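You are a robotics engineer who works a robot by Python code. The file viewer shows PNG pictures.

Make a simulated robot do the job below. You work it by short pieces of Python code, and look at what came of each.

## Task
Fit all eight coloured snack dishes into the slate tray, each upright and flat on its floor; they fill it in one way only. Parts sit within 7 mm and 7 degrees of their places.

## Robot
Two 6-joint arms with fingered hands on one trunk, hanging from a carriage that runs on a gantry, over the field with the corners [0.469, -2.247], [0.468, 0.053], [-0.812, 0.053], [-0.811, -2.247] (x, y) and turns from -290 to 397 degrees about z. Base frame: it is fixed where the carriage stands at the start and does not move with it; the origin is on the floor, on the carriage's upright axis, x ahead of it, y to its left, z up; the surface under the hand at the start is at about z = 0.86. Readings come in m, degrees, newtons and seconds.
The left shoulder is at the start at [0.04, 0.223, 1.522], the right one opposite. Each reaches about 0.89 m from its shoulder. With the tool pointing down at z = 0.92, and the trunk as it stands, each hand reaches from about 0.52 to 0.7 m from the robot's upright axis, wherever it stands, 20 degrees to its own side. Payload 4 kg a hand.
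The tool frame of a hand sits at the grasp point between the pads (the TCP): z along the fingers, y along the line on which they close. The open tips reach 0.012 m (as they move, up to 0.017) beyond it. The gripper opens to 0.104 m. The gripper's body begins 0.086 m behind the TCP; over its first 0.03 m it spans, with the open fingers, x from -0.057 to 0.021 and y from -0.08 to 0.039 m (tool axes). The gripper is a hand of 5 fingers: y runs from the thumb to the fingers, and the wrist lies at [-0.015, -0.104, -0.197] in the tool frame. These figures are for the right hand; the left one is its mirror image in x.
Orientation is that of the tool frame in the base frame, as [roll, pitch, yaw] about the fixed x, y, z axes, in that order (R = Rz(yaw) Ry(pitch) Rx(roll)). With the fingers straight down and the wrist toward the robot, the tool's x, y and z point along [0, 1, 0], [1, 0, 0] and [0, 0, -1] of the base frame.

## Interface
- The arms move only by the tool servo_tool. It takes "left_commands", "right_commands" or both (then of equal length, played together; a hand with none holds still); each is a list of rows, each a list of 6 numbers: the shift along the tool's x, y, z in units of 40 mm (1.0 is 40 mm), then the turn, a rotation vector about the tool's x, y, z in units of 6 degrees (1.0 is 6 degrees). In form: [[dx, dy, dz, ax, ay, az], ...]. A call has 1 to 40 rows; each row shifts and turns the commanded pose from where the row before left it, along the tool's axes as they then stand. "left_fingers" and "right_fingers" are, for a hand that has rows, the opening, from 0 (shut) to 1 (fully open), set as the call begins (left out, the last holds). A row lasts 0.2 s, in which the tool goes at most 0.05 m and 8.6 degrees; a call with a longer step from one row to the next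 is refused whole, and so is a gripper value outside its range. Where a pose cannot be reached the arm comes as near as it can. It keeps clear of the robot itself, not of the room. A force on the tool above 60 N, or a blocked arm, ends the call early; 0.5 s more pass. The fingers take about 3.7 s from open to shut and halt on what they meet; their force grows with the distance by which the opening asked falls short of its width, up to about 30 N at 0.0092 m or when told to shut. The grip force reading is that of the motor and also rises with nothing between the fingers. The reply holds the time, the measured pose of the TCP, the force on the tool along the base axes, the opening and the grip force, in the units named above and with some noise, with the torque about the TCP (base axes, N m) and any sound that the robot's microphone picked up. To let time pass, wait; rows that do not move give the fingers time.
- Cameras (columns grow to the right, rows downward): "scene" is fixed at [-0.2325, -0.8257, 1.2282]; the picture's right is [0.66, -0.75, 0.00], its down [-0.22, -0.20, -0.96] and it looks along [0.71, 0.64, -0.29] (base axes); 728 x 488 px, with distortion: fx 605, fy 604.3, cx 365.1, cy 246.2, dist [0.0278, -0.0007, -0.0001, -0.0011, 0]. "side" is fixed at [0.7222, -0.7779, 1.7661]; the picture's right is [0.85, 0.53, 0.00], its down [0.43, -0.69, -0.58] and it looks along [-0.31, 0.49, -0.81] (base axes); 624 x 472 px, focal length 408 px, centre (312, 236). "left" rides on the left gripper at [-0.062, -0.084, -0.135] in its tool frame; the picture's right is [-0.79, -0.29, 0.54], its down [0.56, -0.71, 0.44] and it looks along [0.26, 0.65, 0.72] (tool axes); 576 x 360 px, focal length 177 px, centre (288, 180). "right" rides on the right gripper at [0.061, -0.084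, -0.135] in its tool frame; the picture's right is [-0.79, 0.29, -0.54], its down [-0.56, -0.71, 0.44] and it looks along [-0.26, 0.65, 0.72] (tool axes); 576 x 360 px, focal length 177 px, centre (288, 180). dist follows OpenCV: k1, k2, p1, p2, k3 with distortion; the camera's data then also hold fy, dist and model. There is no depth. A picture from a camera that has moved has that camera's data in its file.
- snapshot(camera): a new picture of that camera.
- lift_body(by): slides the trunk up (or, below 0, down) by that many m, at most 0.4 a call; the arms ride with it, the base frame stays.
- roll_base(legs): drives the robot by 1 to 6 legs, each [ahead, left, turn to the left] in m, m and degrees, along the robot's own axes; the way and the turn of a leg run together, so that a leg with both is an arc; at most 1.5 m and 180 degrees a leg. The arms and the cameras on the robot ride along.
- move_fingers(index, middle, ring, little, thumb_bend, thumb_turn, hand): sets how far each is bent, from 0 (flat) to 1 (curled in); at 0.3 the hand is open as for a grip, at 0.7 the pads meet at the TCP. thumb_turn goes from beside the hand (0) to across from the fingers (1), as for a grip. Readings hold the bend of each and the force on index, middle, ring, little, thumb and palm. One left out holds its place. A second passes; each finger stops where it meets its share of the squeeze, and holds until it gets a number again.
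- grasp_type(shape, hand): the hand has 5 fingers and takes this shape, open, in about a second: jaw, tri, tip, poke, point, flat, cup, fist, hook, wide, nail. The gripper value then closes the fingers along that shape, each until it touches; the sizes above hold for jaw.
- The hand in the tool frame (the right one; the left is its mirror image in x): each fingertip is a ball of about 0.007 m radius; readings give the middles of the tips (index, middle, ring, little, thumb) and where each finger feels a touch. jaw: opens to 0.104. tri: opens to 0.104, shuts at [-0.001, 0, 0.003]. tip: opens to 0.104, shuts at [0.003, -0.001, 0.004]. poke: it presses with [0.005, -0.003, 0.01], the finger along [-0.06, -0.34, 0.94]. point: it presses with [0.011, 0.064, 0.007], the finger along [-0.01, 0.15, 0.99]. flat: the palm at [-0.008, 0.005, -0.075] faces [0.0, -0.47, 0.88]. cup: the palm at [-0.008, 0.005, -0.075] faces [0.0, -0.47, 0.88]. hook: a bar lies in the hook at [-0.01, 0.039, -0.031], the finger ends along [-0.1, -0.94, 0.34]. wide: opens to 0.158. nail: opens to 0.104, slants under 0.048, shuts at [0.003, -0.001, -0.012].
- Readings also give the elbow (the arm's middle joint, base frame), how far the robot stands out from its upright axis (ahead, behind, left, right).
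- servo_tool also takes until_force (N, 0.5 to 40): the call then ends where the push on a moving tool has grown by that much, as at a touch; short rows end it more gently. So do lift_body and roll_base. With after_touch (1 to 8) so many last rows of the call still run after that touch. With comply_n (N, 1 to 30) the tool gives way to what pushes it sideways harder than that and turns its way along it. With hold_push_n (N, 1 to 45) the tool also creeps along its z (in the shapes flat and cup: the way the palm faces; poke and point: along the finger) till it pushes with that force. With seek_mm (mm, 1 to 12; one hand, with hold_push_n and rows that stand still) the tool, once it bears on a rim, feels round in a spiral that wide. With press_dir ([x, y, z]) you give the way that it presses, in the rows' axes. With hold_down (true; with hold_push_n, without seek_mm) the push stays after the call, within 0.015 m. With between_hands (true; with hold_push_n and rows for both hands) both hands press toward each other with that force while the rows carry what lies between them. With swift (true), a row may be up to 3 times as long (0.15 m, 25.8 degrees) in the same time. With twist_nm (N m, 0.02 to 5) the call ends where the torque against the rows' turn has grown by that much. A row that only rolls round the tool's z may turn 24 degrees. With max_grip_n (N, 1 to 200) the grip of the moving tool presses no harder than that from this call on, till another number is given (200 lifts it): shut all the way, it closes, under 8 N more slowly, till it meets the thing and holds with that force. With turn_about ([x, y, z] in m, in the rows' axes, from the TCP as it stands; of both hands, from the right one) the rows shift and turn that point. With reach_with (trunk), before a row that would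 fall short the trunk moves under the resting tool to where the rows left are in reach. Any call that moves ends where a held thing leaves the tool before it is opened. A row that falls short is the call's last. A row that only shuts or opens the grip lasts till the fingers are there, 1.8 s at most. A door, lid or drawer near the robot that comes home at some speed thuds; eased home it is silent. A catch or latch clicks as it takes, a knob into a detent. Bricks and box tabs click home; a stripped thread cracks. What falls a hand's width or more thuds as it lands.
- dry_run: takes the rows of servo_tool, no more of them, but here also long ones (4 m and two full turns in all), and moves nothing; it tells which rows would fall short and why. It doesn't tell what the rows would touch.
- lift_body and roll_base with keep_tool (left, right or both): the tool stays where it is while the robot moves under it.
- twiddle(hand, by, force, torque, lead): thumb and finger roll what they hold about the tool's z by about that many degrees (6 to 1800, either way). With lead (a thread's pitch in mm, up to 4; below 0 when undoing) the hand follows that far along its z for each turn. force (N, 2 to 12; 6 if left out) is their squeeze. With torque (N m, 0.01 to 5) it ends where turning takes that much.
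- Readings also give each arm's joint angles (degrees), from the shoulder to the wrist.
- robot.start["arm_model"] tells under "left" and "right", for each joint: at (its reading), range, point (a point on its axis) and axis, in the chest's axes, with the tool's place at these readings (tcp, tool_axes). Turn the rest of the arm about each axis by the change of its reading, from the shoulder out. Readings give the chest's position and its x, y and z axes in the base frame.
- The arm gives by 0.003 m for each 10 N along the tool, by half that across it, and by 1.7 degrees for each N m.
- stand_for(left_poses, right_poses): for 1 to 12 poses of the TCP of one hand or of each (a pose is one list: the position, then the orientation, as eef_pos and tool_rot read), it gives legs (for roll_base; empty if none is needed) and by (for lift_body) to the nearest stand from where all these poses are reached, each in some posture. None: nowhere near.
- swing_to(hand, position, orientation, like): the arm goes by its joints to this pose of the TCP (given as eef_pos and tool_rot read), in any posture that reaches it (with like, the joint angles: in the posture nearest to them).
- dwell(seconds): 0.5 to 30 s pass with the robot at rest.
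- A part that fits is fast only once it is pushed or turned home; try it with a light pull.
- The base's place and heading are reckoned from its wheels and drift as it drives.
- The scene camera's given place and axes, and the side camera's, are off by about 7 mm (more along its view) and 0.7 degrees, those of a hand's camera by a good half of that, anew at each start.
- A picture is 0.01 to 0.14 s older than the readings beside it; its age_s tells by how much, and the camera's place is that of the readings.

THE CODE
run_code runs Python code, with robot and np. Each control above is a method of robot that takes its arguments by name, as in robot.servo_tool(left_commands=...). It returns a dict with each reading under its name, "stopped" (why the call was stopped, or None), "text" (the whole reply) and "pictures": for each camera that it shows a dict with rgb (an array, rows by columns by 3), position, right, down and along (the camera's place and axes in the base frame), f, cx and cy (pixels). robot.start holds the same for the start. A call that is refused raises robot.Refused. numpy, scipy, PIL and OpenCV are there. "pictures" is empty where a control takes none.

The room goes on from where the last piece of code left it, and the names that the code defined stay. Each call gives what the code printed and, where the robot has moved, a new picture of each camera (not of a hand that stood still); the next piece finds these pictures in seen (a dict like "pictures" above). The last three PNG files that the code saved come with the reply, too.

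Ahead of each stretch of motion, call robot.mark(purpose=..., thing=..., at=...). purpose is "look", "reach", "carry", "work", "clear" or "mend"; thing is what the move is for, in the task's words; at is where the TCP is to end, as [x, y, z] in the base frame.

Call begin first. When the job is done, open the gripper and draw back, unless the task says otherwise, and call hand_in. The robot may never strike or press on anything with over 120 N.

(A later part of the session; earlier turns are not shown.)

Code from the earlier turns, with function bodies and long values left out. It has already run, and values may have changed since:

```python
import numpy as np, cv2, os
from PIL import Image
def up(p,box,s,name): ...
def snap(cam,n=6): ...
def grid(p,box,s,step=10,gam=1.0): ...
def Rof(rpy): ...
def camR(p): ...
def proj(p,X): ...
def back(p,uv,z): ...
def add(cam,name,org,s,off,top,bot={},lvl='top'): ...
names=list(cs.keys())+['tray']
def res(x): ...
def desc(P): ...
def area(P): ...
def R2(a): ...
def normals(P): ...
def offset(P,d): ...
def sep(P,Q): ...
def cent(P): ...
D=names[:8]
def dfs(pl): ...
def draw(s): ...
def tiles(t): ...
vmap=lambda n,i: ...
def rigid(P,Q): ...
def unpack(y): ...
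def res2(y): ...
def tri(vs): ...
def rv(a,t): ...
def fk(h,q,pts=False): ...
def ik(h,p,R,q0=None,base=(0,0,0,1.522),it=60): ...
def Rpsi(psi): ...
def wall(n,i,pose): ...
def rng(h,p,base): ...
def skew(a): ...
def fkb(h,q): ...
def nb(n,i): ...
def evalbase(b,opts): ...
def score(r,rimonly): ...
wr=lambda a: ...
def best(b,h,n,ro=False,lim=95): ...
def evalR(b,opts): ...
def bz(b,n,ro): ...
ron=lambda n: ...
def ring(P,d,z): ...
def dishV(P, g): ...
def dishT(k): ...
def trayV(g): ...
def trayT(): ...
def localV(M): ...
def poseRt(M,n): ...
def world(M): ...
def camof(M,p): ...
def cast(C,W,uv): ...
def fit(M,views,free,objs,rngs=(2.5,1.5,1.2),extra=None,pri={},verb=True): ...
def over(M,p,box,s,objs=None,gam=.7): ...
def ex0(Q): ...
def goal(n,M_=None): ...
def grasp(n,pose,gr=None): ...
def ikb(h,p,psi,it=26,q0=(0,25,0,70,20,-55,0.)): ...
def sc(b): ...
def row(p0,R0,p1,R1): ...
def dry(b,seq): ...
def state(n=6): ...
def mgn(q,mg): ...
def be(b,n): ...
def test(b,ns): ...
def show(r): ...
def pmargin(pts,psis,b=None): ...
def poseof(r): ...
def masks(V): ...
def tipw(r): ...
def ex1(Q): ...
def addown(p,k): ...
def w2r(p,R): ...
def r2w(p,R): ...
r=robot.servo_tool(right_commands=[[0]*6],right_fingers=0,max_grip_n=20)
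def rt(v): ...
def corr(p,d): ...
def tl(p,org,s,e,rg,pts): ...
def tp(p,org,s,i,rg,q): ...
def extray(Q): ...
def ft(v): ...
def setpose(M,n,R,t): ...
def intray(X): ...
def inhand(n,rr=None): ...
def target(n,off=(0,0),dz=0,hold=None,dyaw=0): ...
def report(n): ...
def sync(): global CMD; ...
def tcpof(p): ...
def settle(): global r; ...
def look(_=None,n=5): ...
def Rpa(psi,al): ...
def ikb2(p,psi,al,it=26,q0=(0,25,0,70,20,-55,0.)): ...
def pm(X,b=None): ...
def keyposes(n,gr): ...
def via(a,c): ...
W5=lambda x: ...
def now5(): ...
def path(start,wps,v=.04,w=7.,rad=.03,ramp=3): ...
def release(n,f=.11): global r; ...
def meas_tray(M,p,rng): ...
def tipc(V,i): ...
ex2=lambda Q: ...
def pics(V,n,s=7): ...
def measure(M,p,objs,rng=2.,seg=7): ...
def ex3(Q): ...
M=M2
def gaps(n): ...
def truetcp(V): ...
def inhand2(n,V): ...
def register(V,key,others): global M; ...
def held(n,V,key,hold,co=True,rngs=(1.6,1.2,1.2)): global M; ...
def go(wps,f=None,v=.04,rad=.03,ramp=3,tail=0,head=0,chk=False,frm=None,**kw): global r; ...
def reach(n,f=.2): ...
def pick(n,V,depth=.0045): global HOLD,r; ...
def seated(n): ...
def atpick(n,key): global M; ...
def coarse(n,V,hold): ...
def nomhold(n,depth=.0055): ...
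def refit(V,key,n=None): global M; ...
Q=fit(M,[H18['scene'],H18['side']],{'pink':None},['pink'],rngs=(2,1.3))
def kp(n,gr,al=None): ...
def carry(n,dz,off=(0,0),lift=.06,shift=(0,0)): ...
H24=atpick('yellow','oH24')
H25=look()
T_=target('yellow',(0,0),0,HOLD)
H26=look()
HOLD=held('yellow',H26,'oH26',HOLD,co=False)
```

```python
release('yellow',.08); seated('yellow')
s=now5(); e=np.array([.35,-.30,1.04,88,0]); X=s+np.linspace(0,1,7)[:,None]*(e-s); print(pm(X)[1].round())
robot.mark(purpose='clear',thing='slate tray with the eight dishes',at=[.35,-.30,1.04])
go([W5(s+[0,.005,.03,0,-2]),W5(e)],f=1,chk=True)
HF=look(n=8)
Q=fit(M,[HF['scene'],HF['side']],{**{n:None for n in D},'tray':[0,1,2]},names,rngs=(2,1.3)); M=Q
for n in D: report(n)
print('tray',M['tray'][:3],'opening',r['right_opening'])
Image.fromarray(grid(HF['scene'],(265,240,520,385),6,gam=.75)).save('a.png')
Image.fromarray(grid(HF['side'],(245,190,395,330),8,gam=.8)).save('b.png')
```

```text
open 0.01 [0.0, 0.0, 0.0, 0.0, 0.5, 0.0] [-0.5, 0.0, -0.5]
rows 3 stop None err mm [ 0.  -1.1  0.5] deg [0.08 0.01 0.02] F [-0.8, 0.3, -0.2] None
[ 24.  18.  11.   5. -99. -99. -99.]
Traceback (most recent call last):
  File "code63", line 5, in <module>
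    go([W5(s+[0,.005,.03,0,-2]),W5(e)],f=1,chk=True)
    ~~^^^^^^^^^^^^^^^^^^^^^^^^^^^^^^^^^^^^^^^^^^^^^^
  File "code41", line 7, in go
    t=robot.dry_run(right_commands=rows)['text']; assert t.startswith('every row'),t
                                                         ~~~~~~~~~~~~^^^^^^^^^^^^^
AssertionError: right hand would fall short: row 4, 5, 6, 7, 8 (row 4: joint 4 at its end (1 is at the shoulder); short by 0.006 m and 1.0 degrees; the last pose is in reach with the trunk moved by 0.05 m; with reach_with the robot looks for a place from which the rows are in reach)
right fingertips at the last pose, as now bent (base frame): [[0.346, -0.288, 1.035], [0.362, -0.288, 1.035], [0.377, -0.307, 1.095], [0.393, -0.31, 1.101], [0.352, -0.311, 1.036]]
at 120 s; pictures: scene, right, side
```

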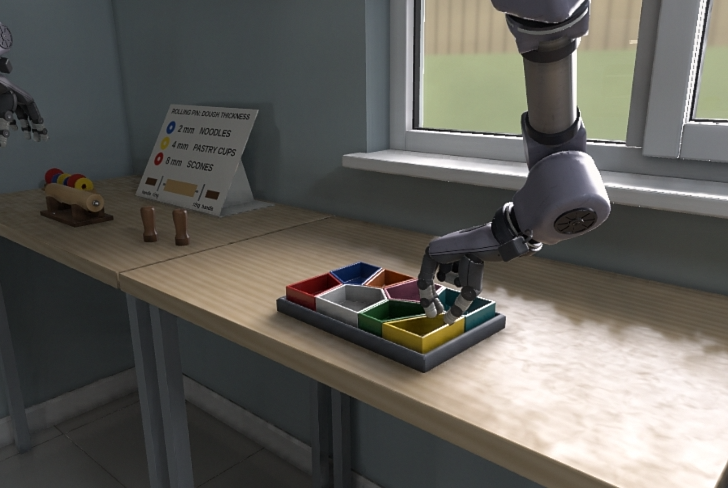

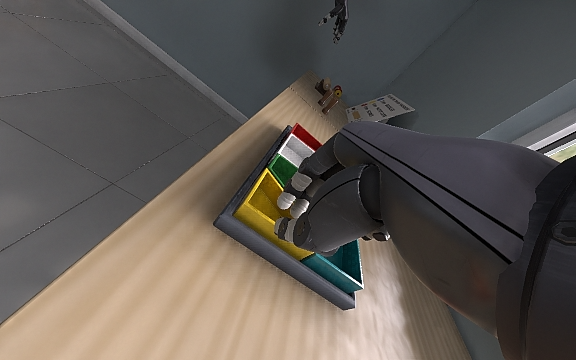

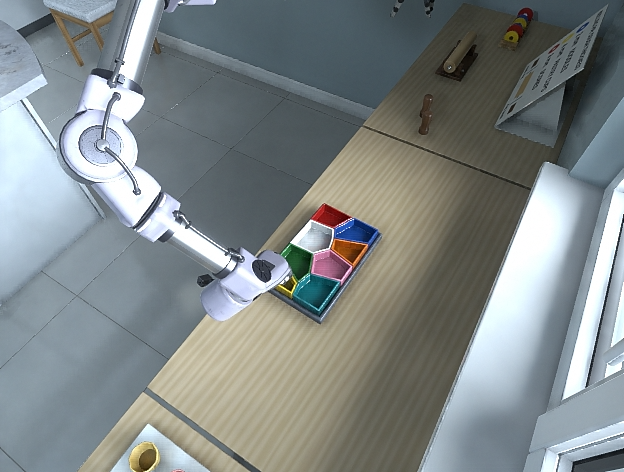

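```python
s=now5(); m=np.array([.39,-.34,.965,90,9]); e=np.array([.41,-.13,1.05,85,0]); t=np.linspace(0,1,5)[:,None]; print(pm(np.vstack([s+t*(m-s),m+t*(e-m)]))[1].round())
robot.mark(purpose='clear',thing='slate tray with the eight dishes',at=[.41,-.13,1.05])
go([W5(m),W5(e)],f=1,chk=True,rad=.04)
HF=look(n=8)
M=fit(M,[HF['scene'],HF['side']],{**{n:None for n in D},'tray':[0,1,2]},names,rngs=(2,1.3),pri={n:(M[n].copy(),np.array([.003,.003,.05,.003,.05,.05])) for n in D})
for n in D: report(n)
print('tray',M['tray'][:3],'opening',r['right_opening'])
Image.fromarray(grid(HF['scene'],(265,240,520,385),6,gam=.75)).save('a.png')
Image.fromarray(over(M,HF['scene'],(265,240,520,385),6)).save('b.png')
```

```text
[24. 22. 20. 18. 17. 17. 13. 22. 17. 15.]
rows 11 stop None err mm [ 3.4  2.1 -0.6] deg [-0.1  -0.03 -0.25] F [-0.1, 0.6, -0.3] None
  scene {'yellow': (41, 0.06), 'teal': (33, 0.1), 'green': (21, 0.11), 'grey': (31, 0.18), 'pink': (27, 0.19), 'red': (25, 0.06), 'orange': (18, 0.17), 'blue': (24, 0.09), 'tray': (52, 0.05)}
  side {'yellow': (24, 0.06), 'teal': (17, 0.09), 'green': (14, 0.09), 'grey': (16, 0.11), 'pink': (20, 0.09), 'red': (13, 0.16), 'orange': (18, 0.15), 'blue': (13, 0.12), 'tray': (42, 0.07)}
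yellow off mm [-1.2 -0. ] yaw 0.2 z 9.9 tilt [-0.3  0.3]
teal off mm [ 0.2 -0.7] yaw 0.0 z 9.8 tilt [-0.4 -0.2]
green off mm [0.6 0.3] yaw -0.5 z 9.8 tilt [-0.9  0.5]
grey off mm [ 1.2 -0.5] yaw -0.6 z 9.6 tilt [-0.3  0.2]
pink off mm [ 2.2 -0.8] yaw 0.9 z 10.0 tilt [-0.9  0.1]
red off mm [0.5 0.1] yaw -0.0 z 9.7 tilt [-0.7  0.2]
orange off mm [ 1.8 -0.6] yaw 0.5 z 10.1 tilt [-1.4  0.1]
blue off mm [1.5 1.6] yaw 0.5 z 9.4 tilt [ 0.1 -0. ]
tray [ 0.4374 -0.2752 -0.0495] opening 0.1014
at 123 s; pictures: scene, right, side, a.png, b.png
```

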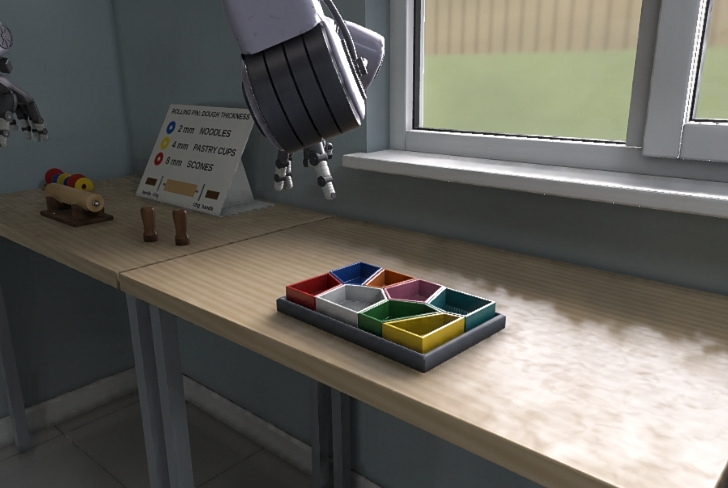

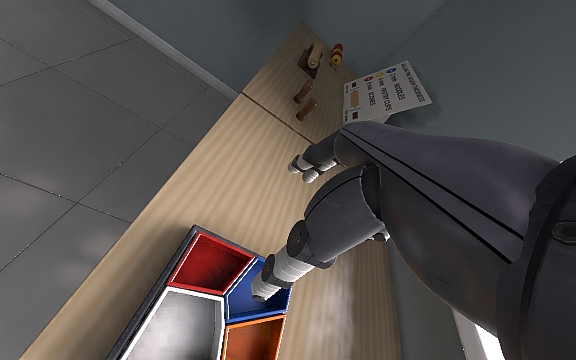

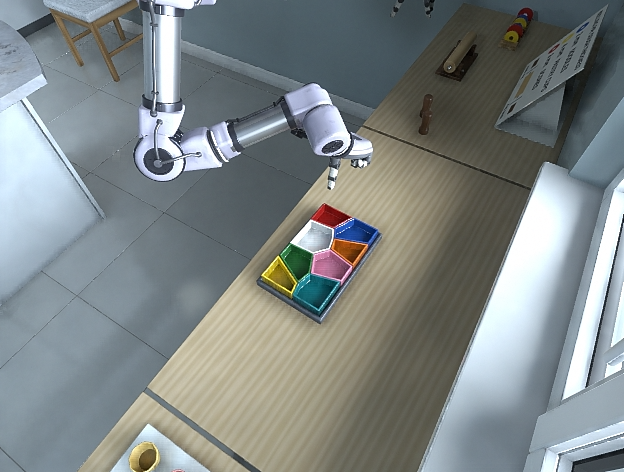

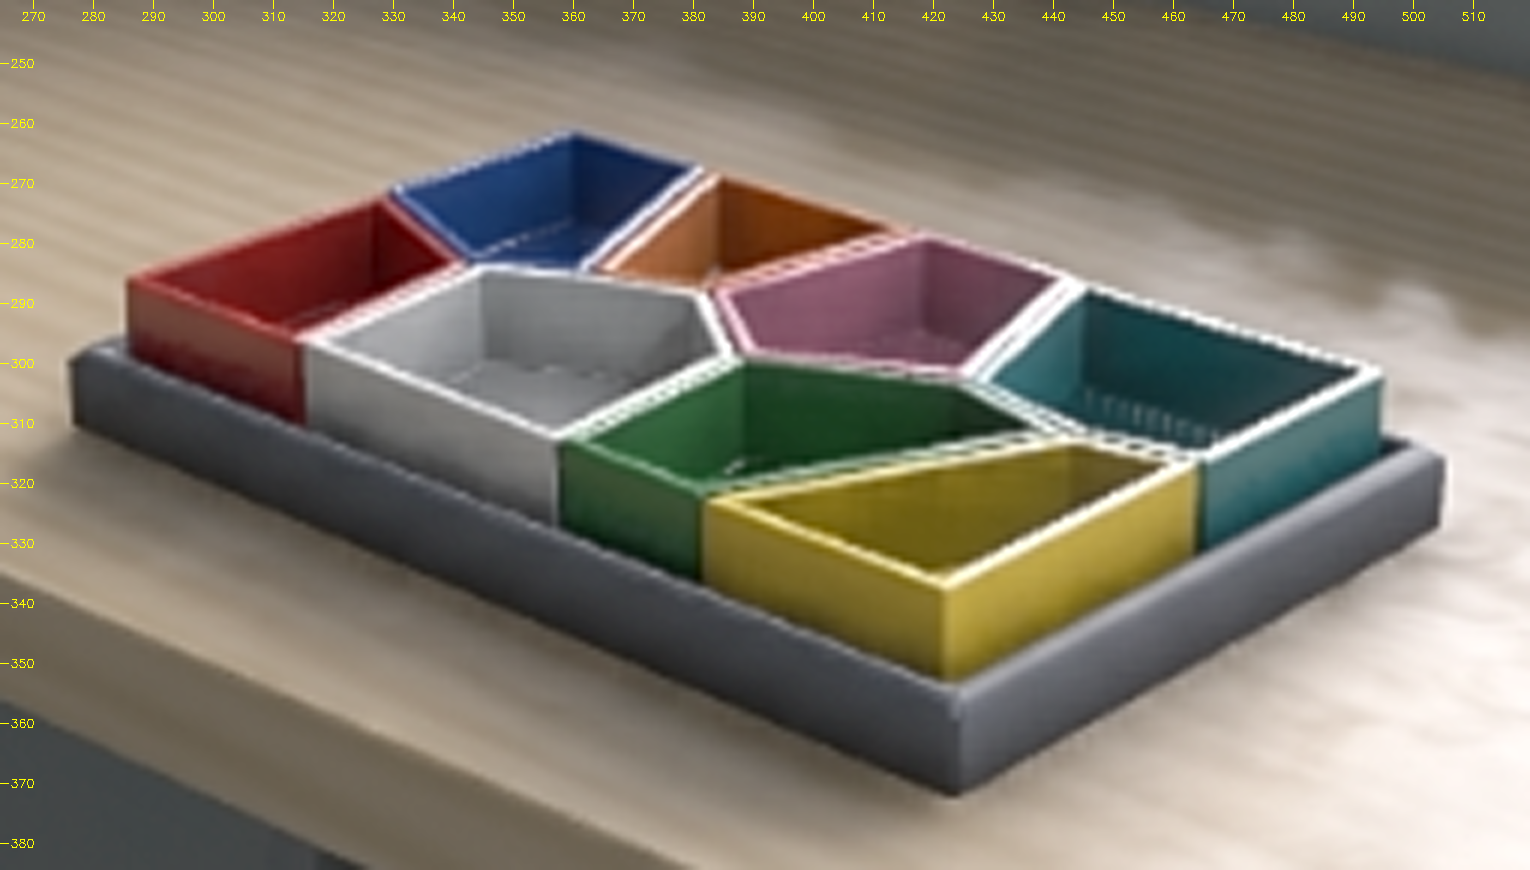

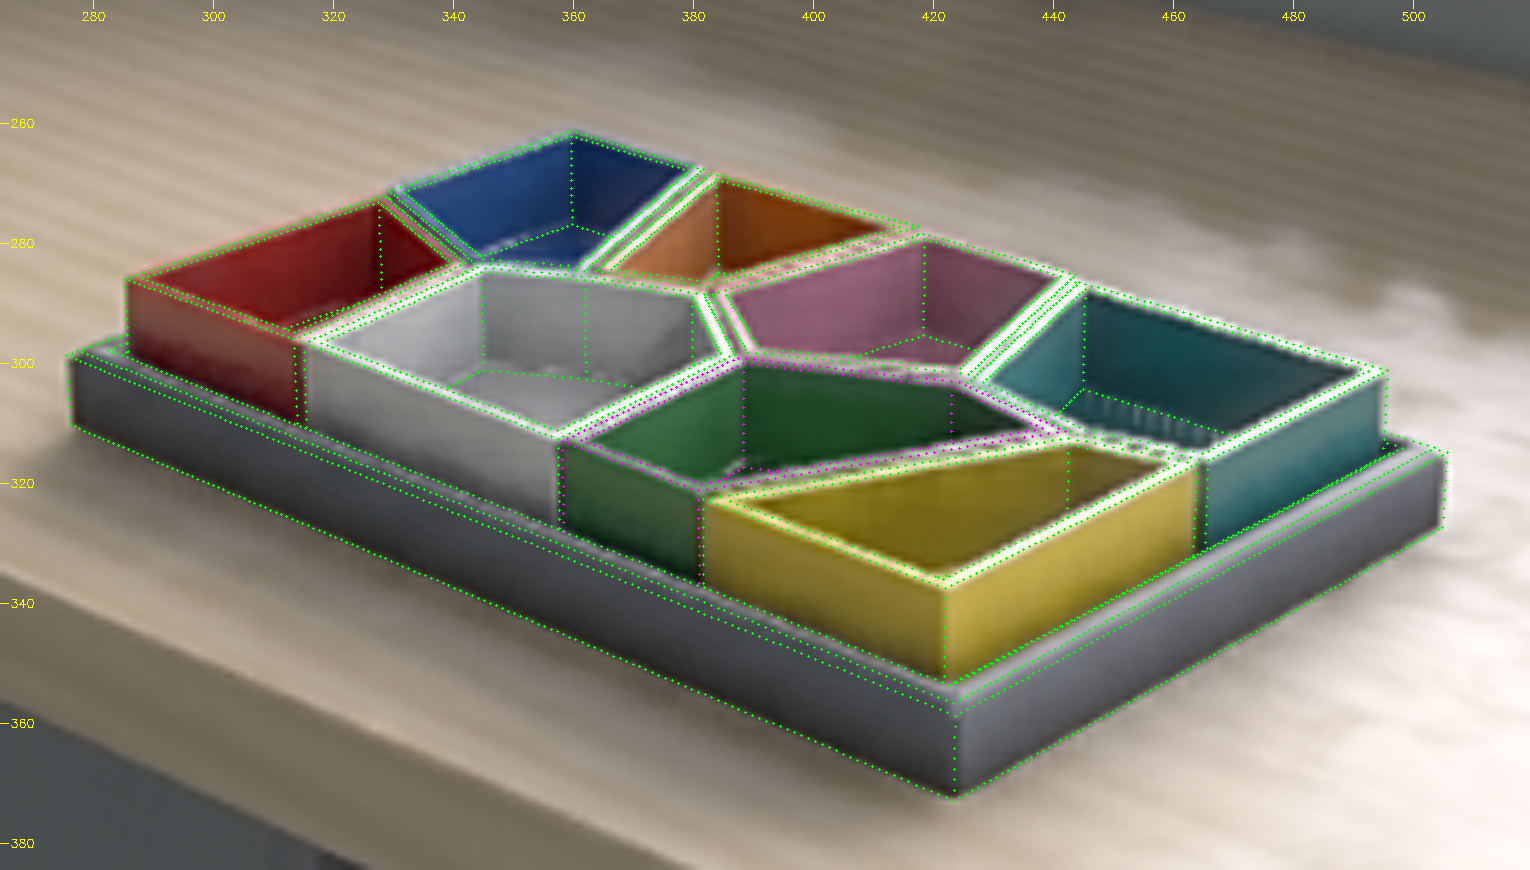

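Request:
hand_in()

```text
Handed in.
```

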